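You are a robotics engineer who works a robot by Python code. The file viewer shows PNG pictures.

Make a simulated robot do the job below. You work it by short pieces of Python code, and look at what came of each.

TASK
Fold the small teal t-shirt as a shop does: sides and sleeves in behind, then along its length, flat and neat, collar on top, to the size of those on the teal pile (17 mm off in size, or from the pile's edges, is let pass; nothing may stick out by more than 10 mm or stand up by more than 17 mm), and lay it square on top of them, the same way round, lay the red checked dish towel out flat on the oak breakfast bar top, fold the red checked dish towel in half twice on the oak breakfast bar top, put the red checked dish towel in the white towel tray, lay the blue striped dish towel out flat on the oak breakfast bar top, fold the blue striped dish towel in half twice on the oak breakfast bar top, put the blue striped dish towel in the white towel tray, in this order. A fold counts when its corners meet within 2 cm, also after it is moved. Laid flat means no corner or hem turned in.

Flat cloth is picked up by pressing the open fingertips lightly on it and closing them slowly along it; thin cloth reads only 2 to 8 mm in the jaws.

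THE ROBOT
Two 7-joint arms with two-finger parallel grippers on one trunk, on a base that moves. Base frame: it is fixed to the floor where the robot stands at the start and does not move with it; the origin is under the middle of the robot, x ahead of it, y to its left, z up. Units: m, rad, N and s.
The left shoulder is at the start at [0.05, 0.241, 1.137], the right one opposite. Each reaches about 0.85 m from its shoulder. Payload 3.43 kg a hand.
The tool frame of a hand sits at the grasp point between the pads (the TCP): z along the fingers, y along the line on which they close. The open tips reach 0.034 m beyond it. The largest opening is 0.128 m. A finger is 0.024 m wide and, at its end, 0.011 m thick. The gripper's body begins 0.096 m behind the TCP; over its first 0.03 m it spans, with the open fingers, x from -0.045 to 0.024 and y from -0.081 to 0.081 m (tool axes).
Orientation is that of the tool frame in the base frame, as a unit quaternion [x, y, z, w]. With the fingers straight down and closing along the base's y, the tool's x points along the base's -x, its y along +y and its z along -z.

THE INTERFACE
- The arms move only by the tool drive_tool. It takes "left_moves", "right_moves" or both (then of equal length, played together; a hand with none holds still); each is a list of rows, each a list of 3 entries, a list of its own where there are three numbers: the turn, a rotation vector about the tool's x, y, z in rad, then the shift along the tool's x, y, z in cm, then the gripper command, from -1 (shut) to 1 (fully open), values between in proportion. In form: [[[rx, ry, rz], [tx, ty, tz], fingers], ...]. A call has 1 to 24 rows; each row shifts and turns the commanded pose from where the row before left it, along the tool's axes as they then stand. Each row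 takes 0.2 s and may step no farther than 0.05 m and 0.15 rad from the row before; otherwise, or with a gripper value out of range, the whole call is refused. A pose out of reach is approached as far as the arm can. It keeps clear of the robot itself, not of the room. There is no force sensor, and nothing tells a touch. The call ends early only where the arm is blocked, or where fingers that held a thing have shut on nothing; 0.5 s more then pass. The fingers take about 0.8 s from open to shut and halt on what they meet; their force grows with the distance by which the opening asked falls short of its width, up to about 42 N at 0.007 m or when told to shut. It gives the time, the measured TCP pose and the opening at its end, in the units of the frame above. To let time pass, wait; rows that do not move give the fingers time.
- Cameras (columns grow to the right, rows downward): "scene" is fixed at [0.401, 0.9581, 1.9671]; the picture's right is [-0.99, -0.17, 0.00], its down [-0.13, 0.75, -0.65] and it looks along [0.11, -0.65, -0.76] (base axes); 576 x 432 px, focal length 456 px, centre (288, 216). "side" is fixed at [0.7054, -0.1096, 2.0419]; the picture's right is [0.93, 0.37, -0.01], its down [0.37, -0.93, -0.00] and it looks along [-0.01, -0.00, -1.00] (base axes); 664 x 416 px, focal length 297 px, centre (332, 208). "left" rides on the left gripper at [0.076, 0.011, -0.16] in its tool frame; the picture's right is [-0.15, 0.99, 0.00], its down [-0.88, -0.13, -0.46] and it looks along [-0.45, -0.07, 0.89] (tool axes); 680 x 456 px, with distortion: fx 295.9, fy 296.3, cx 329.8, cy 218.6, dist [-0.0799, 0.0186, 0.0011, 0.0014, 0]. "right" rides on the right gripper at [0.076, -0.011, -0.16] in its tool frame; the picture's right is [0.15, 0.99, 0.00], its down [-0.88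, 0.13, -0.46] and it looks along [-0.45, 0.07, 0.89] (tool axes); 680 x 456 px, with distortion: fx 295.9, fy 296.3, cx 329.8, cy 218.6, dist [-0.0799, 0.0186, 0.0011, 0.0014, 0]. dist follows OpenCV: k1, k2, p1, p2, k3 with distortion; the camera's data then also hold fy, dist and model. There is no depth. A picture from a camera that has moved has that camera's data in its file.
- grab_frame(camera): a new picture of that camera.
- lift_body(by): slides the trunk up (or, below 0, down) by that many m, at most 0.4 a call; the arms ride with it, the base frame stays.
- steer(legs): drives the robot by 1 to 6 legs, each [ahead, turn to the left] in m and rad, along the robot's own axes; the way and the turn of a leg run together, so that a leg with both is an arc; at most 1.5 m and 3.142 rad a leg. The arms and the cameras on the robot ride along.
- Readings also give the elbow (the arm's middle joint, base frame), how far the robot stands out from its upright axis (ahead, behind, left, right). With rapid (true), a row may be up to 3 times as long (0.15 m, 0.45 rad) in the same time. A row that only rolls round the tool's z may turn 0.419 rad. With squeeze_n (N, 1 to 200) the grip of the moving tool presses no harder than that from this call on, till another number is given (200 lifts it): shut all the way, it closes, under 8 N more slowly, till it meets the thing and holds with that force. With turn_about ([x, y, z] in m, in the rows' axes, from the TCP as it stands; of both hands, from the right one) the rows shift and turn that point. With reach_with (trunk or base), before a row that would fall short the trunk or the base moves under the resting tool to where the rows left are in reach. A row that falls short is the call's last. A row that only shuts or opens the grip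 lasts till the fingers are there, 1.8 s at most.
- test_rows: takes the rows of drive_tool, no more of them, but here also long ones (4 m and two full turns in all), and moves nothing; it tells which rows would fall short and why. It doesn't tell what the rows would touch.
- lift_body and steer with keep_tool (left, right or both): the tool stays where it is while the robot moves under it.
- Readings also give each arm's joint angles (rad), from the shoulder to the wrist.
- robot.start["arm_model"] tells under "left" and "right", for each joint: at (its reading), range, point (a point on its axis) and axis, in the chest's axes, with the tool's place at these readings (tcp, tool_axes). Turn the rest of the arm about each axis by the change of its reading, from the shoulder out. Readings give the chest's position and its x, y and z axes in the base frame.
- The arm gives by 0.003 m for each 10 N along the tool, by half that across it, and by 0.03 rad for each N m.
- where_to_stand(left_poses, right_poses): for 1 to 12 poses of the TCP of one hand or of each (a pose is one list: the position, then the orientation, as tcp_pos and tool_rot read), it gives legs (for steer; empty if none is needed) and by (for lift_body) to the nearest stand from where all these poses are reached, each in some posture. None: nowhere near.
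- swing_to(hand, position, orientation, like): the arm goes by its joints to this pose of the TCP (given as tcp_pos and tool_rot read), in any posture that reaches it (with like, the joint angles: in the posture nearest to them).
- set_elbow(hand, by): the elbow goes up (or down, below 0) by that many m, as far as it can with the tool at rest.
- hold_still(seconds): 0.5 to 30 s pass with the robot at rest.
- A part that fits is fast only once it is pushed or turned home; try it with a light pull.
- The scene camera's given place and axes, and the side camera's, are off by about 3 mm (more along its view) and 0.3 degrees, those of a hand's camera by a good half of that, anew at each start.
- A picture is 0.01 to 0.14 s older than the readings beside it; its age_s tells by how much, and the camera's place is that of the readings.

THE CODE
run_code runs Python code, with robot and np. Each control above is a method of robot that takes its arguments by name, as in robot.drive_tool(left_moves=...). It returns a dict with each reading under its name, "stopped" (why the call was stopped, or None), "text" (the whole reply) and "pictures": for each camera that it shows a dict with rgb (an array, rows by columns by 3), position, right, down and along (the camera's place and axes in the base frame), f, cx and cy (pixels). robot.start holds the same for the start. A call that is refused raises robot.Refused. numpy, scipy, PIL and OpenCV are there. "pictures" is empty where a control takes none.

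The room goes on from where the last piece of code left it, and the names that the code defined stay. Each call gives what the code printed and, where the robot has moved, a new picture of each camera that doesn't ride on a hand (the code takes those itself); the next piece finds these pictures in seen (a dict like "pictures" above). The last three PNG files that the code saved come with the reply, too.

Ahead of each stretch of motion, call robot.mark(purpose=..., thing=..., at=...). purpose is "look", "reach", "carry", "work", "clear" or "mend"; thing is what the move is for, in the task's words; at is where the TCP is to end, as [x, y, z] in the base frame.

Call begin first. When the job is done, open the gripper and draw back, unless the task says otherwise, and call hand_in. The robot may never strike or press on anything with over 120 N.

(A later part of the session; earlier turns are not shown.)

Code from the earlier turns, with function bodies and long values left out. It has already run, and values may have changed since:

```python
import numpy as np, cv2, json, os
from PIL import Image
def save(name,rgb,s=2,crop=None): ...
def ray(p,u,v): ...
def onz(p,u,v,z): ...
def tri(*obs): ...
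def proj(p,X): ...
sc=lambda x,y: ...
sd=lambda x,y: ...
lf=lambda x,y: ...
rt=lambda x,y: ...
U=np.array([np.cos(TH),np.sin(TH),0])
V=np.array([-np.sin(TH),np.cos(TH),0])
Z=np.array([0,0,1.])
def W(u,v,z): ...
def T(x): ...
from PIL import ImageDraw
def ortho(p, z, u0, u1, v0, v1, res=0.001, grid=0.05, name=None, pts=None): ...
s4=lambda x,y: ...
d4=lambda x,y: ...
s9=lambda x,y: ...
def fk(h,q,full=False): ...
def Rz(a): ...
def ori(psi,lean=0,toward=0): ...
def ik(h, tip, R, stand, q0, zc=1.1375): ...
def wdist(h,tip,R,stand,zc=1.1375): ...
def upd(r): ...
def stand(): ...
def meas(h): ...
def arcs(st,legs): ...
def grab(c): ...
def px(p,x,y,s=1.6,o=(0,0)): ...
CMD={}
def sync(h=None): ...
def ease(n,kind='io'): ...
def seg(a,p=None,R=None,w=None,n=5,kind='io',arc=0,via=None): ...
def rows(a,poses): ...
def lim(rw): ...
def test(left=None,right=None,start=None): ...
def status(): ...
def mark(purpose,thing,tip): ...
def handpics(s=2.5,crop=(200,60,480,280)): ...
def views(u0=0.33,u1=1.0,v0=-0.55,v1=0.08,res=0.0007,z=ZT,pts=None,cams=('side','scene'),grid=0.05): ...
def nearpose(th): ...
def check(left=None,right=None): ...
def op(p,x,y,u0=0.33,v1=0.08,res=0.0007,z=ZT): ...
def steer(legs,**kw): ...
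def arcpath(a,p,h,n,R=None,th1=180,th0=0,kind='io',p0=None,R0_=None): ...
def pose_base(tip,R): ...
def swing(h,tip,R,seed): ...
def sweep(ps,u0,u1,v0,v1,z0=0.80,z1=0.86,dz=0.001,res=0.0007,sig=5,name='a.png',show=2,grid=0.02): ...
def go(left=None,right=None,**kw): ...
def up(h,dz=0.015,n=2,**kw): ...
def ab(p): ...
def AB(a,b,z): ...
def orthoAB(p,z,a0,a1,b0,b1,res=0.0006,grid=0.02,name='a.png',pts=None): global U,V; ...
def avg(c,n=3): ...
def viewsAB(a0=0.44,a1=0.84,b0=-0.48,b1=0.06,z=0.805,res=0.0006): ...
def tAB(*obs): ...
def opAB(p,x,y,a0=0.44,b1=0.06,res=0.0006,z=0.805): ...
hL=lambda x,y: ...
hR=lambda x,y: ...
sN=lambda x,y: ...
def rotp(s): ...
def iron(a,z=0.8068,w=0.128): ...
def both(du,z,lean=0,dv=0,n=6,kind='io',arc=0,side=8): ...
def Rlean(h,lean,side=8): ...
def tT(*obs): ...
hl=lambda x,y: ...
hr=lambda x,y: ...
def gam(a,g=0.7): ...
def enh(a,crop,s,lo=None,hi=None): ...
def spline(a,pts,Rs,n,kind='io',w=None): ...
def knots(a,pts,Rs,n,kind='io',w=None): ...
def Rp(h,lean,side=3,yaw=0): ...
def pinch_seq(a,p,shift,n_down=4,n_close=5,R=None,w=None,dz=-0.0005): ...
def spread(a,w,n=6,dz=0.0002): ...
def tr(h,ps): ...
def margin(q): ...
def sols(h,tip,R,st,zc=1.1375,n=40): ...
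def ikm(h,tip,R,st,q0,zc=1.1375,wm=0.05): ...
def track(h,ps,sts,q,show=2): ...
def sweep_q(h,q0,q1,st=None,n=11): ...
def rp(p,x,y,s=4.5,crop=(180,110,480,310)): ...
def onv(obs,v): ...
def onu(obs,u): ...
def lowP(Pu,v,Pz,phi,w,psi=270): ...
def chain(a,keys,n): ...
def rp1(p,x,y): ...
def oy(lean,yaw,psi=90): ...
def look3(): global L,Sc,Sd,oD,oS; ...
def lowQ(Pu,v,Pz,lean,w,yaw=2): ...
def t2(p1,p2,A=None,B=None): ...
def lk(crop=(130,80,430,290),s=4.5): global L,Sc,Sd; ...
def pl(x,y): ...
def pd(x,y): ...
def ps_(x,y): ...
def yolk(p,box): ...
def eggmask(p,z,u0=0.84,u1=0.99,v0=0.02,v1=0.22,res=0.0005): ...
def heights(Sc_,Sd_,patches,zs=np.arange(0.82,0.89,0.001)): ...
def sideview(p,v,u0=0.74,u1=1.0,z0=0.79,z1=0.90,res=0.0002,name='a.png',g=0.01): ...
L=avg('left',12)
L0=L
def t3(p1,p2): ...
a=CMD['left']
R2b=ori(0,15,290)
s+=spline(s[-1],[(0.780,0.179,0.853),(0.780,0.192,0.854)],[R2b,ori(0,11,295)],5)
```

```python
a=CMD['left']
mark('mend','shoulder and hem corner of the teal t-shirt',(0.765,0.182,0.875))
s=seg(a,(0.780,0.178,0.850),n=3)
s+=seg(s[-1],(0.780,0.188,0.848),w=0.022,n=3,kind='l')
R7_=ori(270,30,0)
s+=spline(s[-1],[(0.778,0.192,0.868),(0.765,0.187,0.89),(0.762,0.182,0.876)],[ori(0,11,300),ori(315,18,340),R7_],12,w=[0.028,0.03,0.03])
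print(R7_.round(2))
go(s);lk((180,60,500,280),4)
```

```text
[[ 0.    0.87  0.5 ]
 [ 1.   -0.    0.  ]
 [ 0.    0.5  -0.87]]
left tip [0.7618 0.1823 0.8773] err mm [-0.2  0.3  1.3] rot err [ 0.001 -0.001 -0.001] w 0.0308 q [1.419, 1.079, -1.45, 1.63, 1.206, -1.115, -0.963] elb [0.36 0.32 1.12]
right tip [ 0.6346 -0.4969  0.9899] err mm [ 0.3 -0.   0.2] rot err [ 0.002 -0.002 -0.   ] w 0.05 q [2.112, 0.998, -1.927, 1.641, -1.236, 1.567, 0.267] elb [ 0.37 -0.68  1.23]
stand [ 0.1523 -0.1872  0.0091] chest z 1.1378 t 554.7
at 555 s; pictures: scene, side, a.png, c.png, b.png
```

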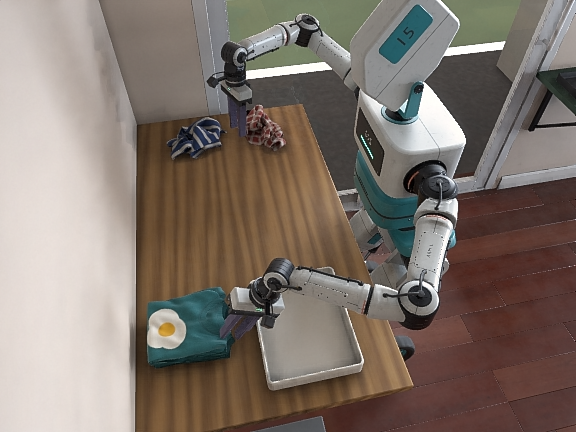

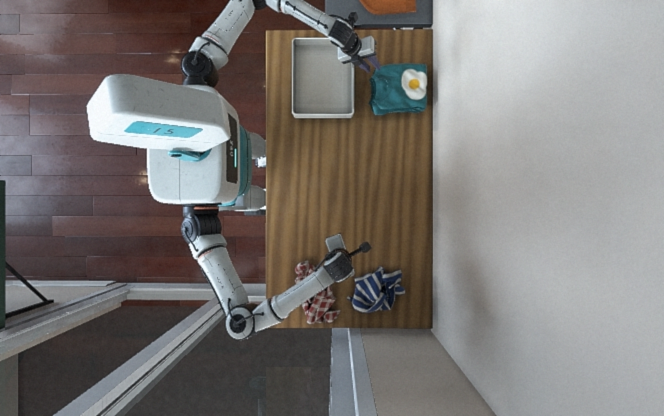

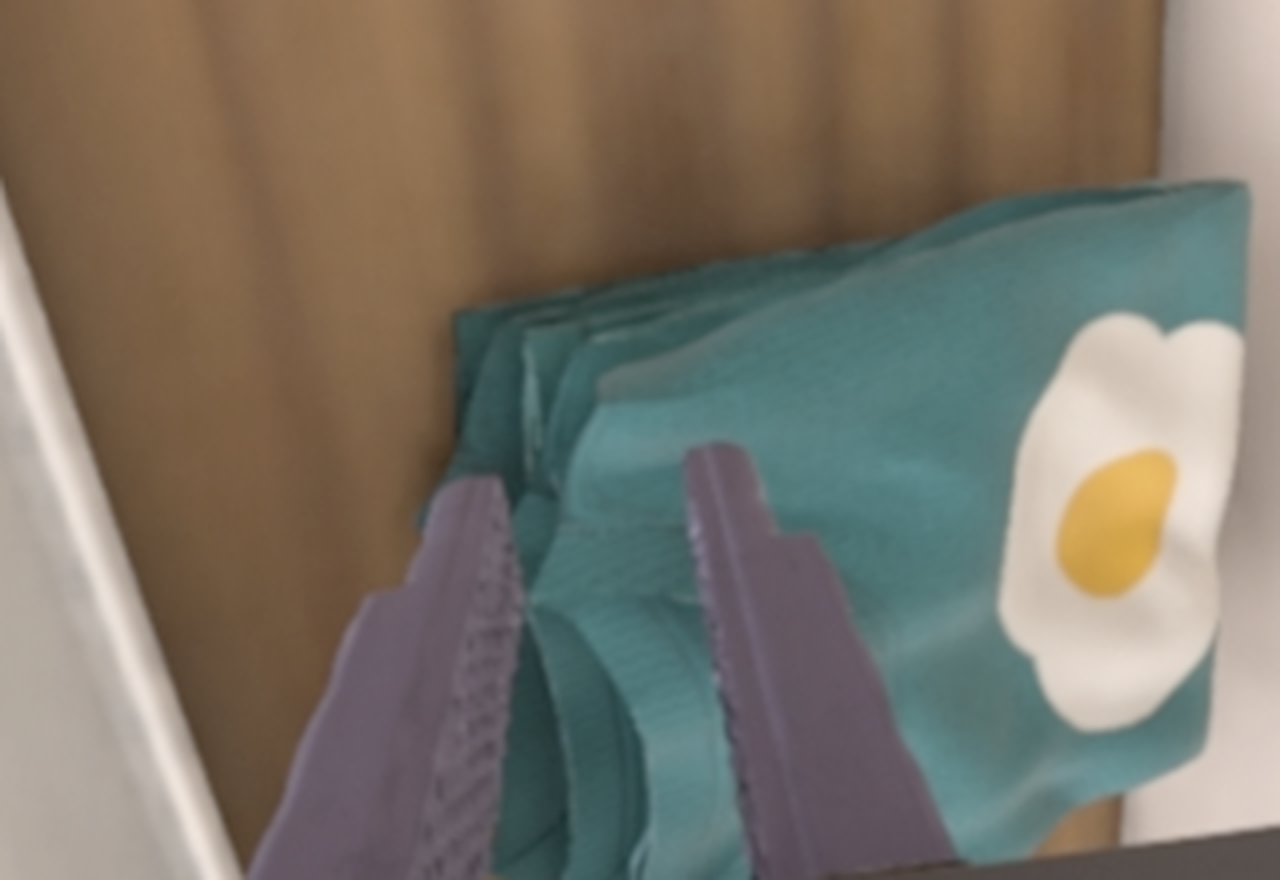

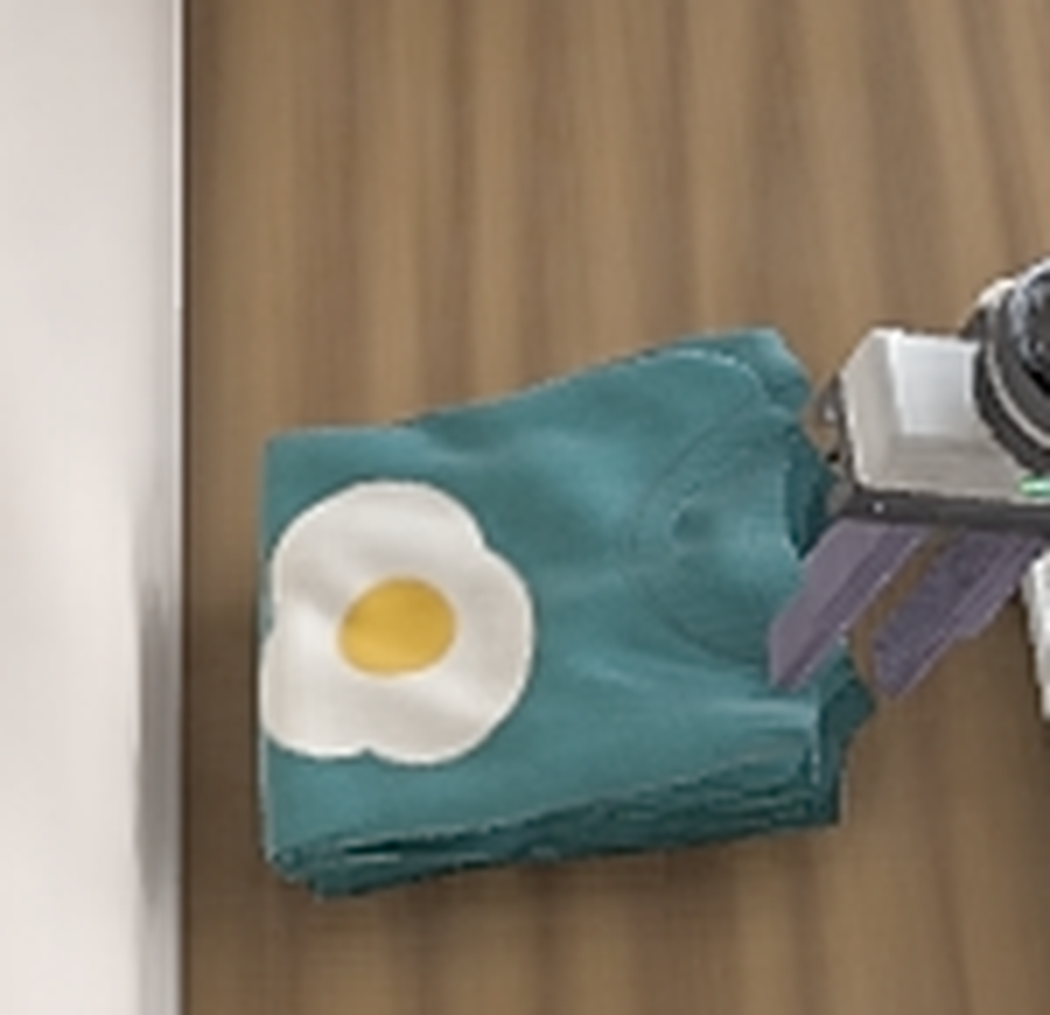

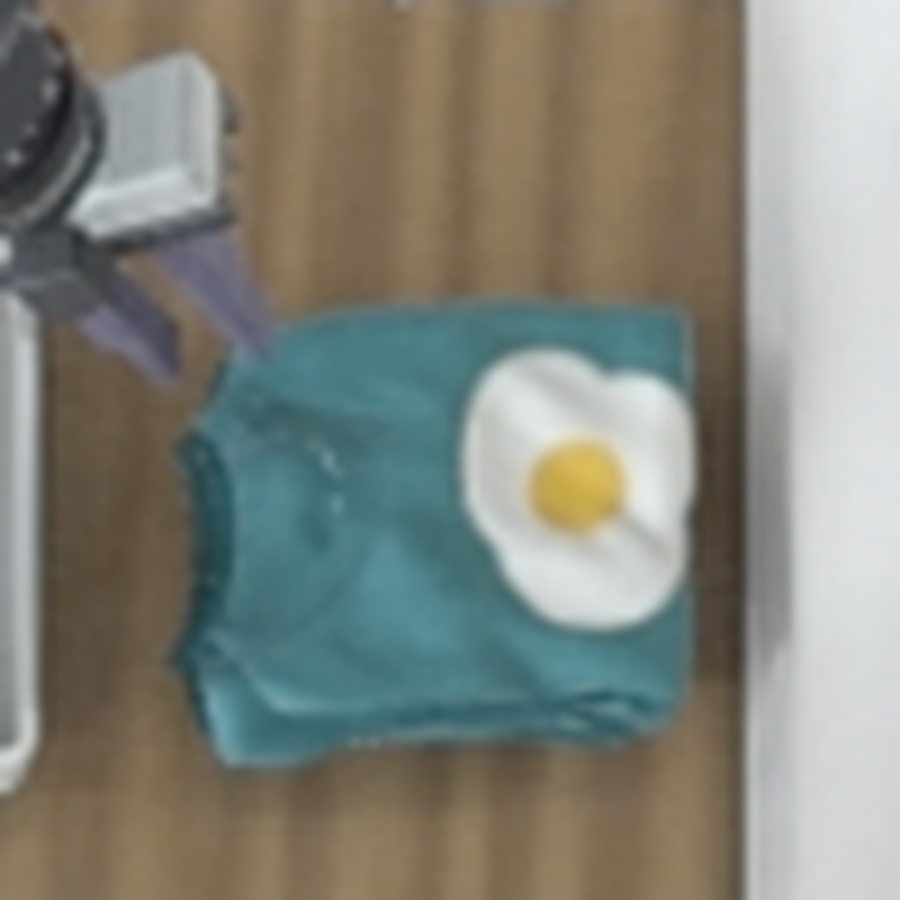

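```python
L=avg('left',16)
print(T(np.array(L['position'])))
def annot(p,pts,crop,s,name,g=0.6):
    im=gam(p['rgb'],g)
    I=Image.fromarray(im).crop(crop).resize((int((crop[2]-crop[0])*s),int((crop[3]-crop[1])*s)),Image.BICUBIC);d=ImageDraw.Draw(I)
    for i,q in enumerate(pts):
        x,y=proj(p,W(*q));x=(x+.5-crop[0])*s;y=(y+.5-crop[1])*s
        d.ellipse([x-4,y-4,x+4,y+4],outline=(255,0,255),width=2);d.text((x+5,y),str(i),fill=(255,255,0))
    I.save(name)
annot(L,[(0.7686,0.186,0.8427),(0.7686,0.175,0.8427),(0.780,0.205,0.8217),(0.7568,0.162,0.828),(0.7755,0.19,0.857)],(280,120,370,230),10,'a.png')
```

```text
[0.6742 0.2582 1.051 ]
at 555 s; pictures: a.png
```

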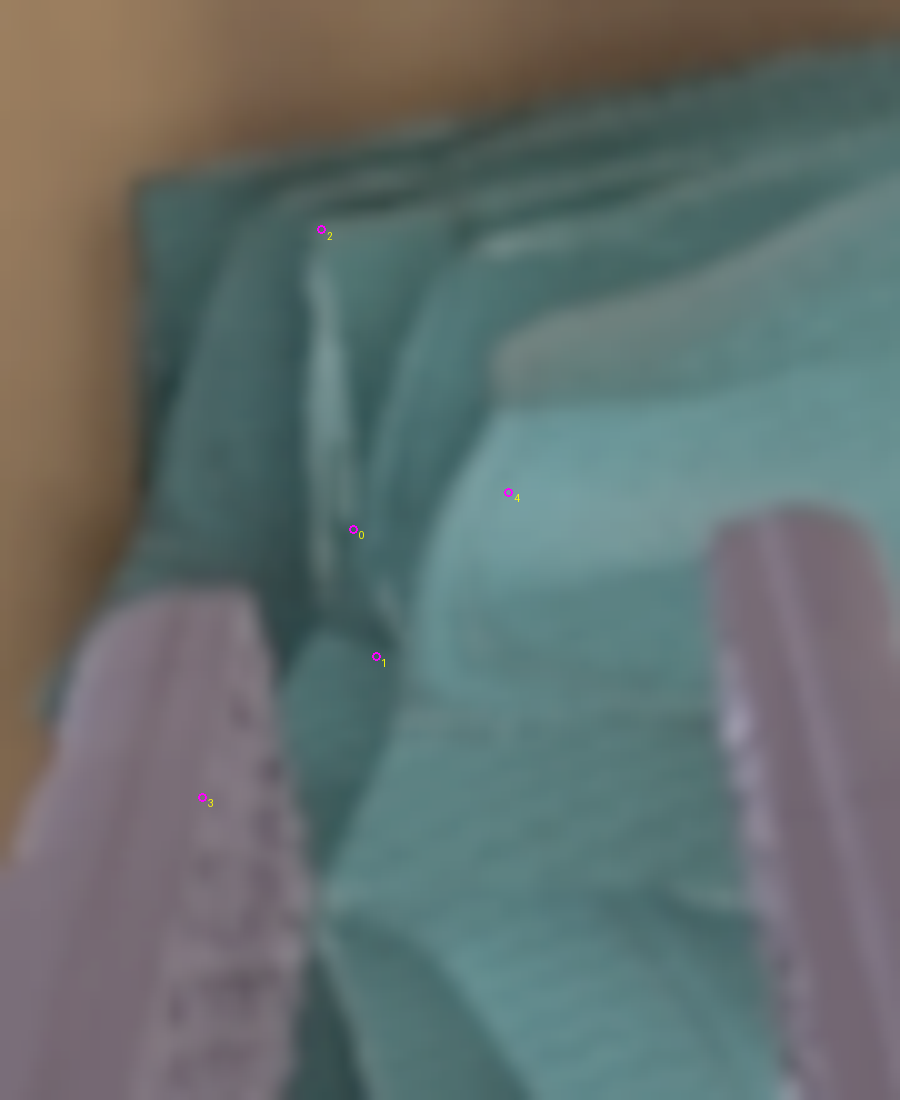

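```python
a=CMD['left']
R8_=ori(270,40,0)
mark('work','shoulder and hem corner of the teal t-shirt',(0.787,0.185,0.857))
s=spline(a,[(0.768,0.185,0.856),(0.776,0.185,0.8395)],[R8_,R8_],4,w=[0.034,0.034])
go(s,quiet=True);L=avg('left',4);save('d.png',gam(L['rgb'],0.6),7,(270,110,400,230))
s=seg(CMD['left'],(0.7875,0.185,0.849),w=0.0,n=5,kind='l')
s+=[(s[-1][0]+[0,0,0.0003],R8_,0.0),(s[-1][0]+[0,0,0.0006],R8_,0.0)]
s+=seg(s[-1],(0.787,0.188,0.858),n=2)
go(s)
L=avg('left',4);Sd=avg('side');save('a.png',gam(L['rgb'],0.6),7,(270,110,400,230));save('b.png',gam(Sd['rgb']),9,(350,30,450,130))
```

```text
left tip [0.7866 0.1879 0.8598] err mm [-0.4 -0.1  1.8] rot err [-0.002 -0.004 -0.005] w 0.0025 q [1.312, 1.114, -1.456, 1.66, 1.009, -0.883, -0.857] elb [0.35 0.32 1.1 ]
right tip [ 0.6346 -0.4969  0.99  ] err mm [ 0.3 -0.   0.3] rot err [ 0.002 -0.002 -0.   ] w 0.05 q [2.112, 0.998, -1.927, 1.641, -1.236, 1.567, 0.267] elb [ 0.37 -0.68  1.23]
stand [ 0.1523 -0.1872  0.0091] chest z 1.1378 t 559.7
at 560 s; pictures: scene, side, d.png, a.png, b.png
```

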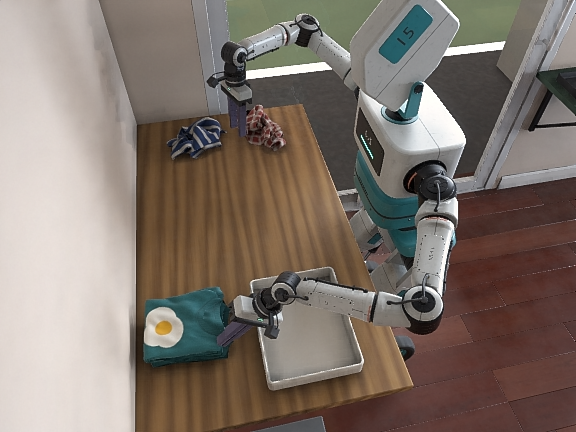

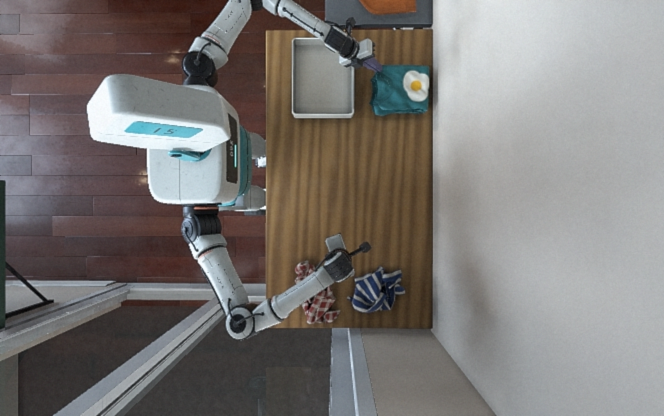

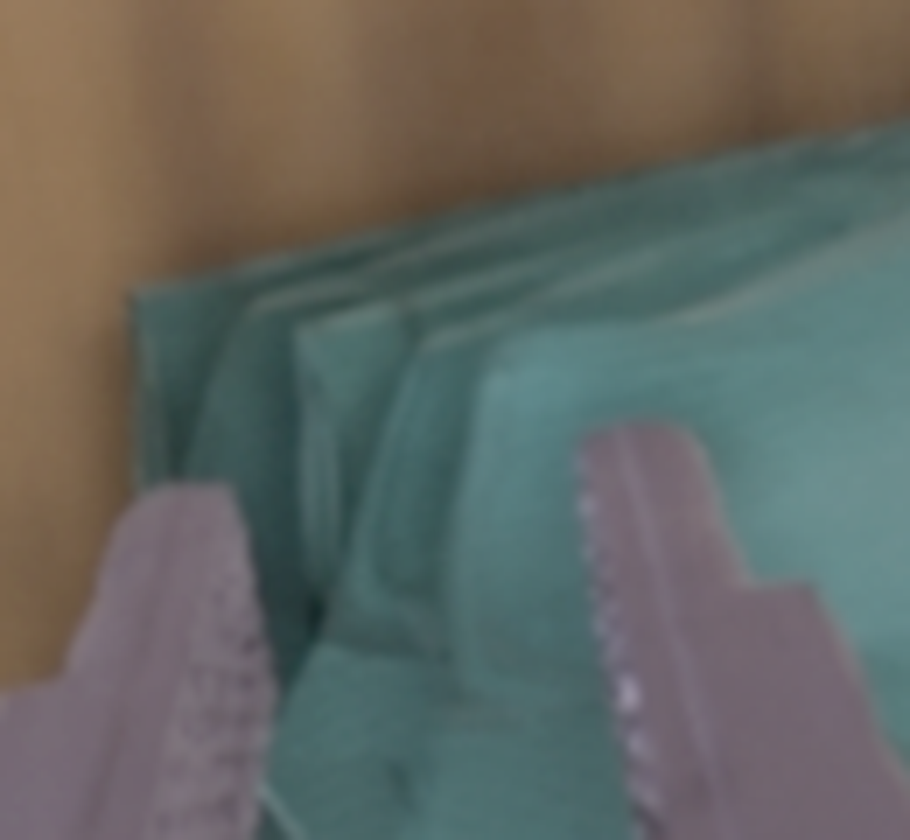

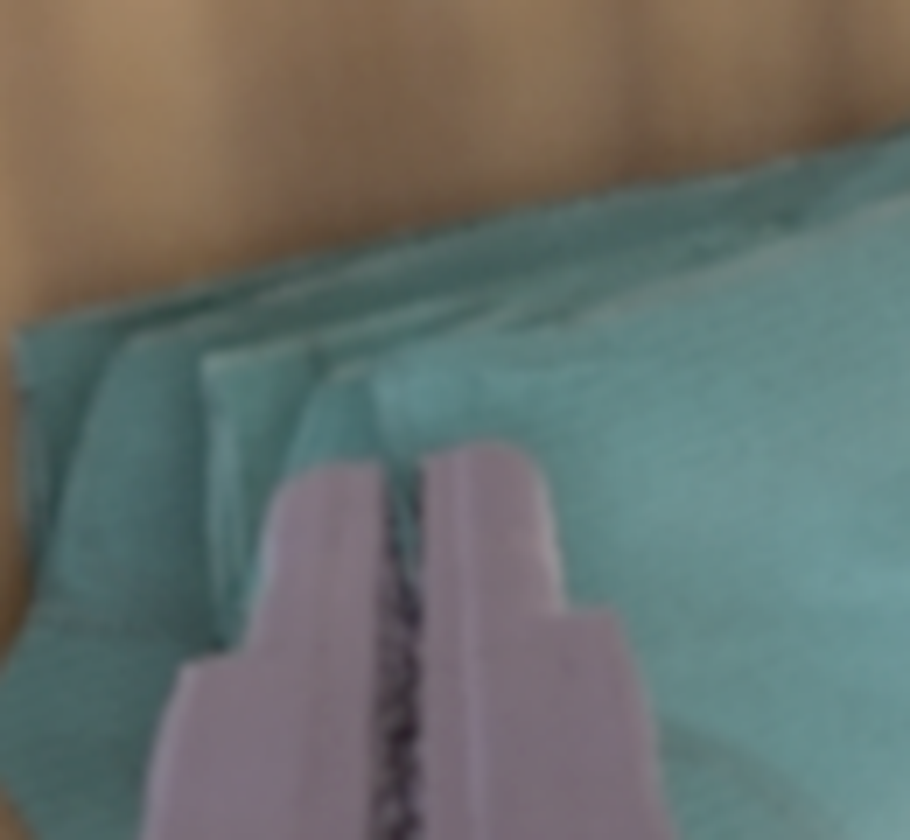

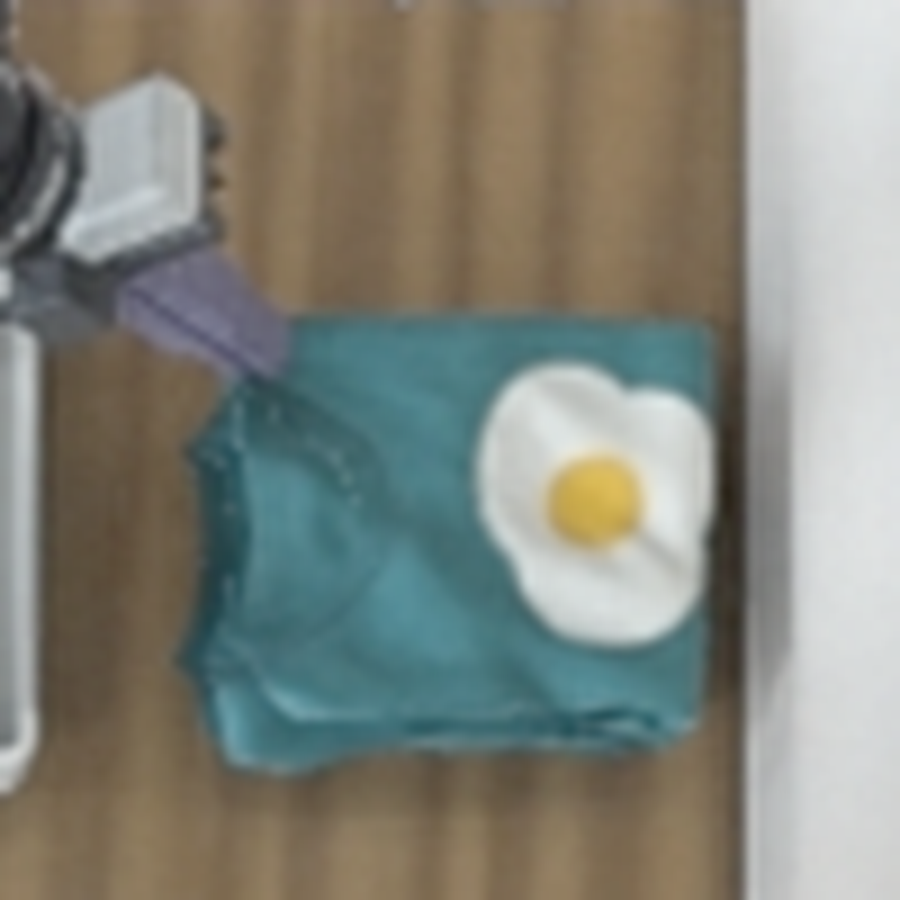

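```python
a=CMD['left']
s=seg(a,(0.792,0.178,0.888),ori(270,48,345),n=5)
go(s)
L=avg('left',8);Sd=avg('side');Sc=avg('scene');save('a.png',gam(L['rgb'],0.6),5,(220,60,480,250));save('b.png',gam(Sd['rgb']),9,(350,30,450,130));save('c.png',gam(Sc['rgb'],0.6),12,(150,300,250,375))
```

```text
left tip [0.7925 0.1779 0.89  ] err mm [ 0.5 -0.1  2. ] rot err [-0.001 -0.005 -0.001] w 0.0025 q [1.271, 1.21, -1.401, 1.656, 1.241, -0.644, -1.019] elb [0.32 0.34 1.1 ]
right tip [ 0.6346 -0.4969  0.99  ] err mm [ 0.2 -0.1  0.3] rot err [0. 0. 0.] w 0.05 q [2.112, 0.998, -1.927, 1.641, -1.236, 1.567, 0.267] elb [ 0.37 -0.68  1.23]
stand [ 0.1523 -0.1871  0.0091] chest z 1.1378 t 561.2
at 562 s; pictures: scene, side, a.png, b.png, c.png
```

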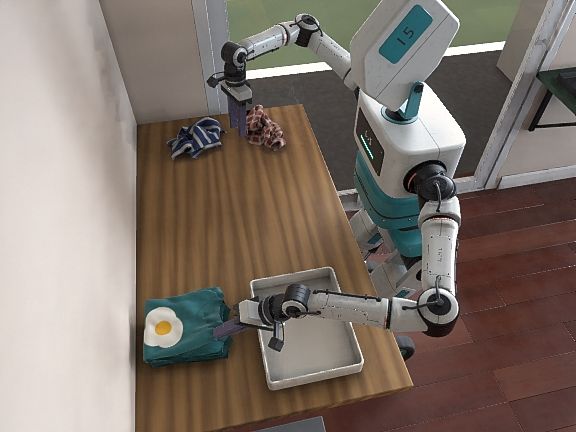

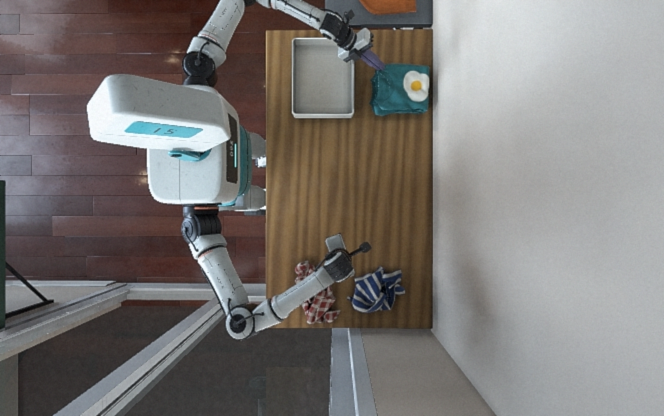

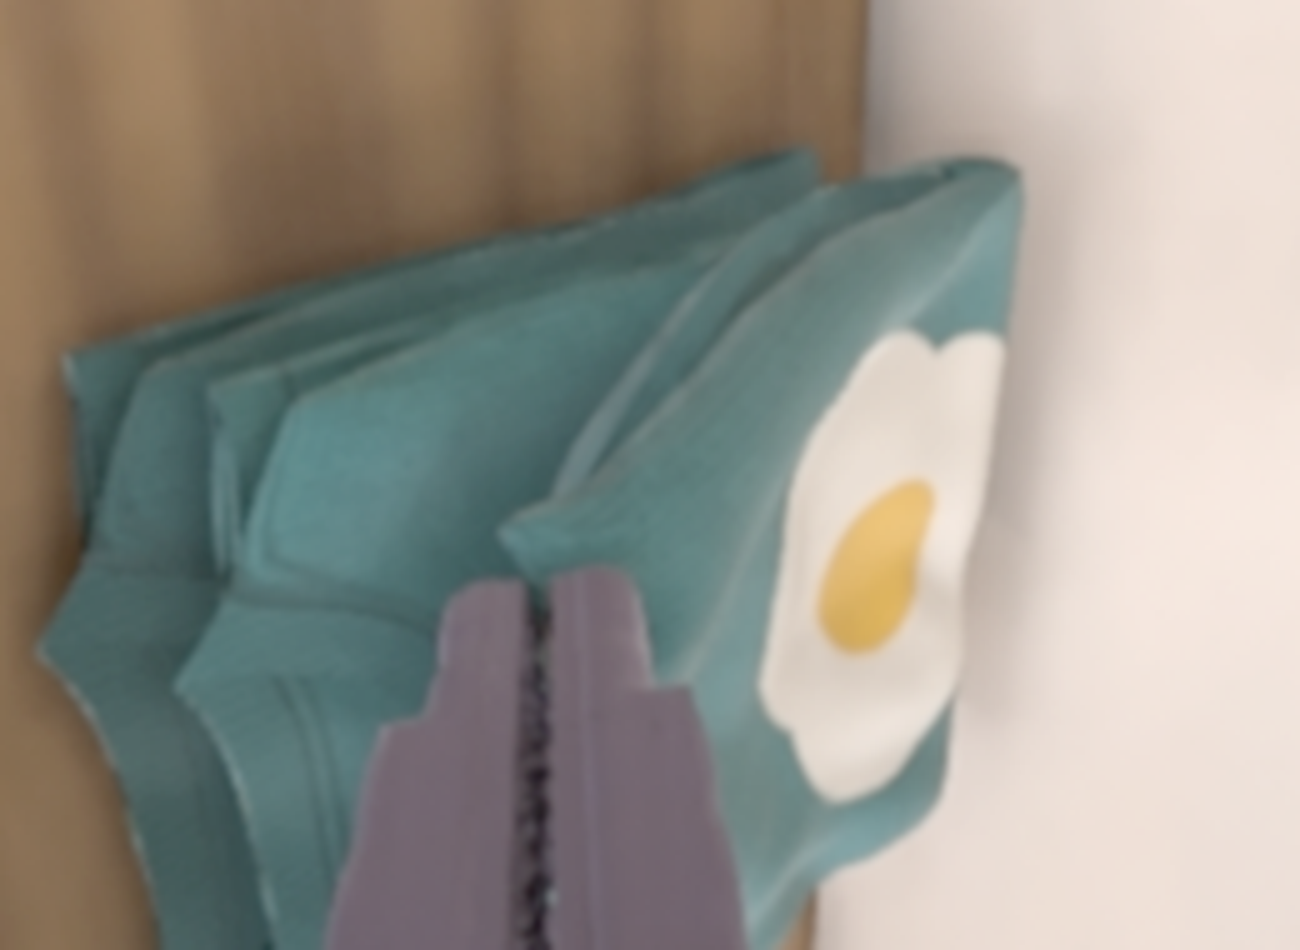

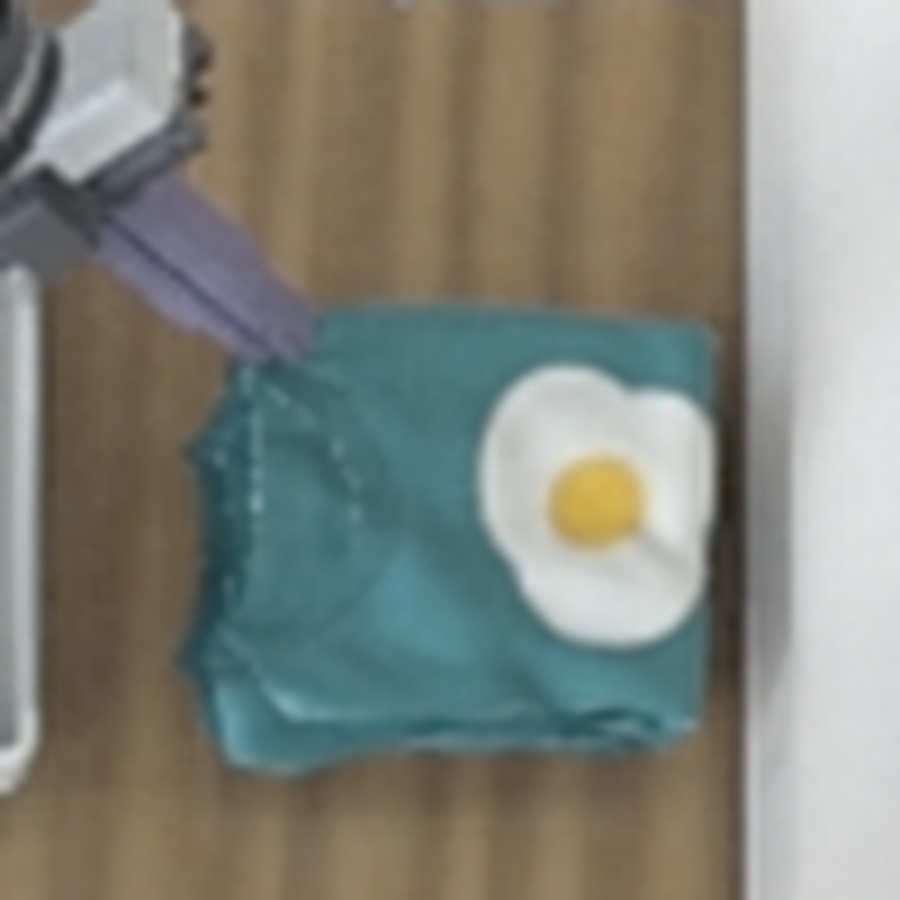

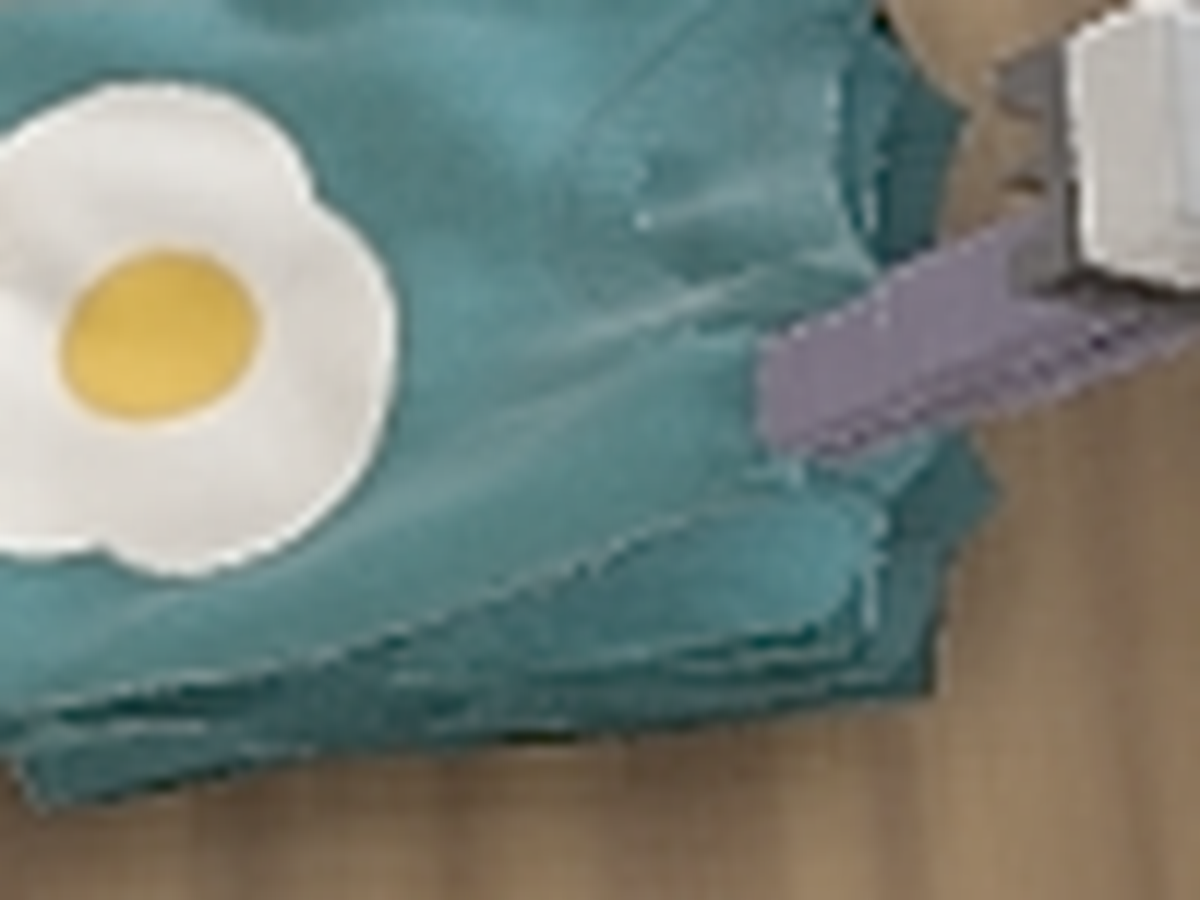

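```python
a=CMD['left']
s=spline(a,[(0.789,0.190,0.876),(0.787,0.203,0.862)],[ori(270,44,352),R8_],5)
go(s)
L=avg('left',4);Sd=avg('side');Sc=avg('scene');save('a.png',gam(L['rgb'],0.6),4,(200,60,500,290));save('b.png',gam(Sd['rgb']),9,(350,30,450,130));save('c.png',gam(Sc['rgb']),7,(110,240,260,385))
```

```text
left tip [0.7874 0.2034 0.8638] err mm [0.4 0.4 1.8] rot err [-0.    -0.     0.005] w 0.0025 q [1.353, 1.133, -1.491, 1.637, 1.054, -0.869, -0.895] elb [0.34 0.33 1.11]
right tip [ 0.6347 -0.497   0.9901] err mm [ 0.3 -0.1  0.4] rot err [0. 0. 0.] w 0.05 q [2.114, 0.997, -1.925, 1.641, -1.234, 1.571, 0.267] elb [ 0.37 -0.68  1.23]
stand [ 0.1523 -0.1871  0.0091] chest z 1.1368 t 562.9
at 566 s; pictures: scene, side, a.png, b.png, c.png
```

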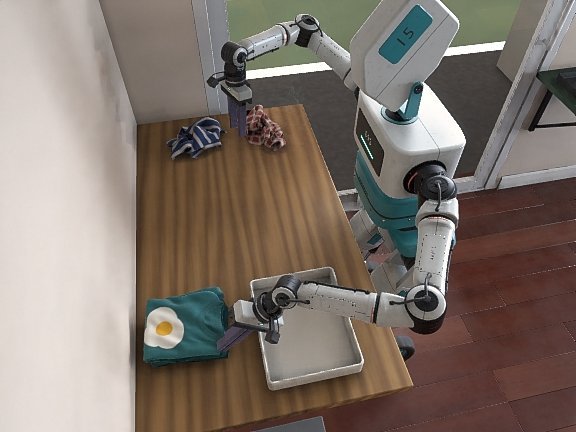

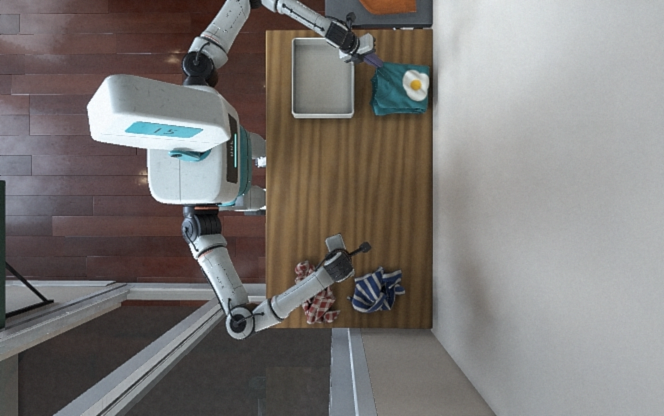

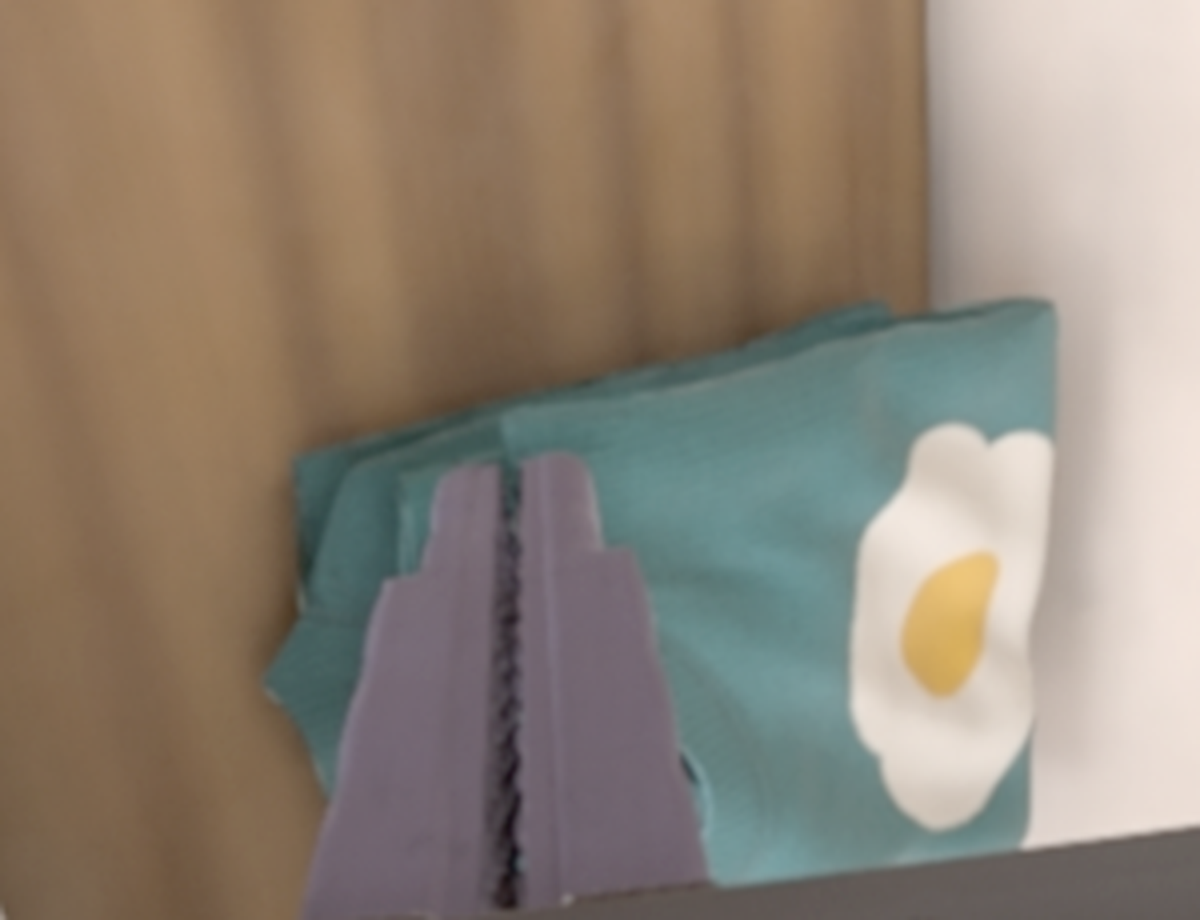

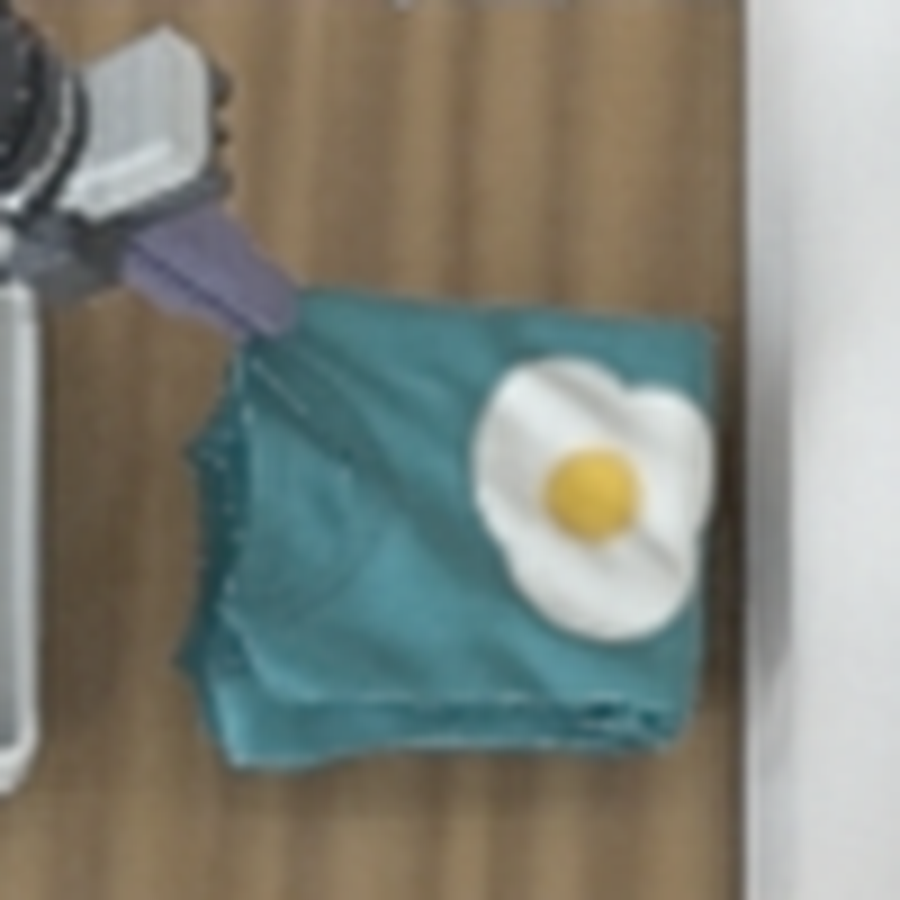

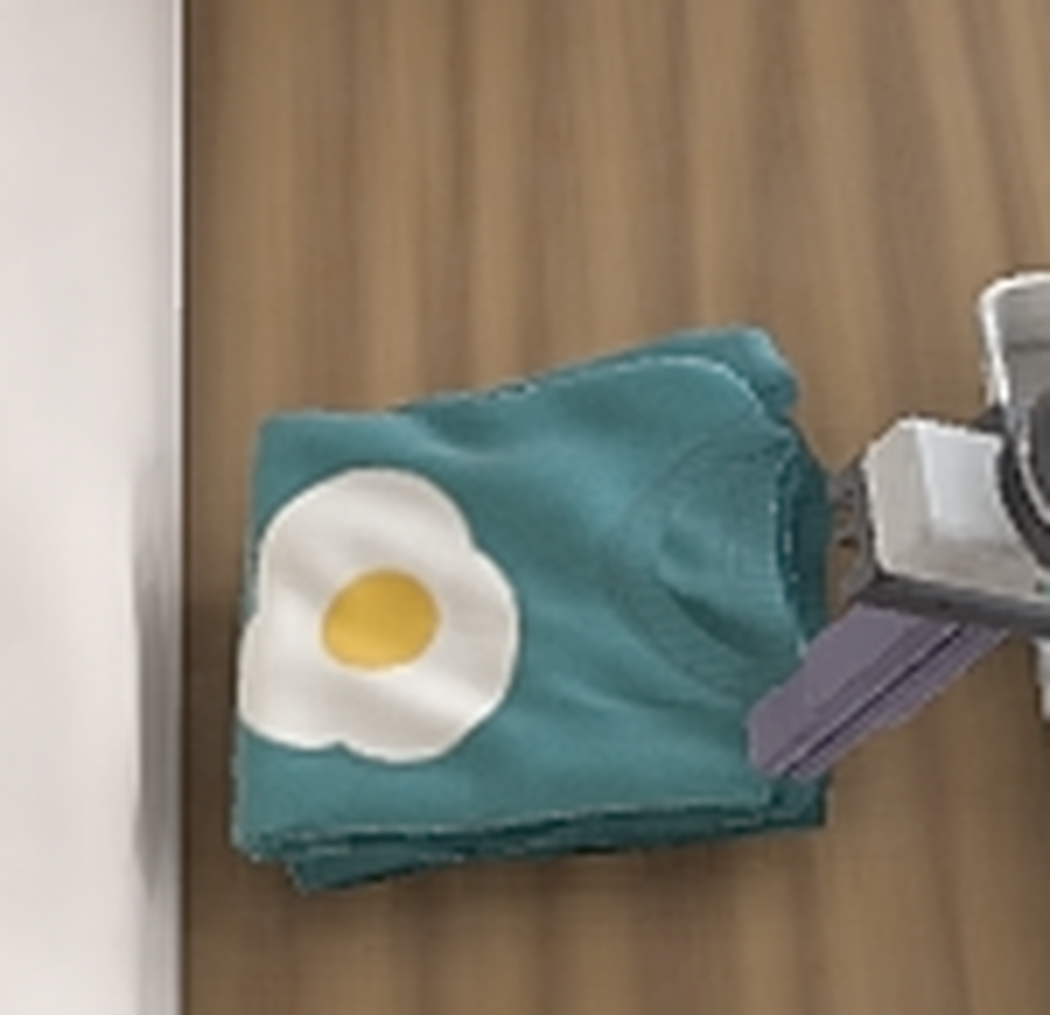

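```python
def camat(p0,pose0,pose1):
    # move camera dict from hand pose0 to pose1 (tip,R in table frame)
    B=np.c_[U,V,Z]
    Rr=B@pose1[1]@pose0[1].T@B.T
    q=dict(p0)
    for k in ('right','down','along'): q[k]=Rr@np.array(p0[k])
    q['position']=B@pose1[0]+Rr@(np.array(p0['position'])-B@pose0[0])
    return q
m=meas('left')
Lr=camat(L,m,(np.array([0.7925,0.1779,0.89]),ori(270,48,345)))
for q in [(820,190),(700,290),(620,400),(560,490),(500,530),(290,400),(212,385),(178,688)]:
    print(q,[T(onz(*px(Lr,*q,5,(220,60)),z)).round(3).tolist() for z in (0.83,0.843,0.86,0.88)])
for q in [(400,680),(600,570),(700,520)]:
    print(q,[T(onz(*px(Sc,*q,12,(150,300)),z)).round(3).tolist() for z in (0.83,0.843,0.86,0.88)])
```

```text
(820, 190) [[0.947, 0.194, 0.83], [0.927, 0.201, 0.843], [0.901, 0.21, 0.86], [0.871, 0.22, 0.88]]
(700, 290) [[0.904, 0.185, 0.83], [0.888, 0.192, 0.843], [0.866, 0.202, 0.86], [0.84, 0.213, 0.88]]
(620, 400) [[0.878, 0.17, 0.83], [0.863, 0.178, 0.843], [0.844, 0.189, 0.86], [0.821, 0.203, 0.88]]
(560, 490) [[0.859, 0.158, 0.83], [0.846, 0.167, 0.843], [0.828, 0.179, 0.86], [0.807, 0.194, 0.88]]
(500, 530) [[0.842, 0.156, 0.83], [0.83, 0.166, 0.843], [0.814, 0.178, 0.86], [0.795, 0.193, 0.88]]
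(290, 400) [[0.799, 0.198, 0.83], [0.79, 0.205, 0.843], [0.778, 0.213, 0.86], [0.763, 0.223, 0.88]]
(212, 385) [[0.785, 0.206, 0.83], [0.777, 0.212, 0.843], [0.766, 0.22, 0.86], [0.753, 0.229, 0.88]]
(178, 688) [[0.767, 0.161, 0.83], [0.76, 0.17, 0.843], [0.751, 0.182, 0.86], [0.74, 0.196, 0.88]]
(400, 680) [[0.891, 0.19, 0.83], [0.889, 0.197, 0.843], [0.887, 0.205, 0.86], [0.884, 0.214, 0.88]]
(600, 570) [[0.847, 0.174, 0.83], [0.845, 0.181, 0.843], [0.843, 0.189, 0.86], [0.841, 0.199, 0.88]]
(700, 520) [[0.824, 0.167, 0.83], [0.823, 0.174, 0.843], [0.821, 0.182, 0.86], [0.82, 0.192, 0.88]]
at 566 s; pictures: none, as the robot has not moved
```

```python
a=CMD['left']
s=seg(a,(0.789,0.219,0.860),n=4)
go(s)
L=avg('left',4);Sd=avg('side');Sc=avg('scene');save('a.png',gam(L['rgb'],0.6),4,(200,60,500,290));save('b.png',gam(Sd['rgb']),9,(350,30,450,130));save('c.png',gam(Sc['rgb']),7,(110,240,260,385))
```

```text
left tip [0.7896 0.2188 0.8613] err mm [ 0.6 -0.2  1.3] rot err [-0.002  0.     0.002] w 0.0025 q [1.344, 1.145, -1.485, 1.599, 1.093, -0.841, -0.955] elb [0.34 0.33 1.11]
right tip [ 0.6346 -0.4969  0.99  ] err mm [ 0.3 -0.   0.3] rot err [ 0.002 -0.002 -0.   ] w 0.05 q [2.114, 0.997, -1.925, 1.641, -1.234, 1.569, 0.267] elb [ 0.37 -0.68  1.23]
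stand [ 0.1523 -0.1872  0.0091] chest z 1.1368 t 566.9
at 568 s; pictures: scene, side, a.png, b.png, c.png
```

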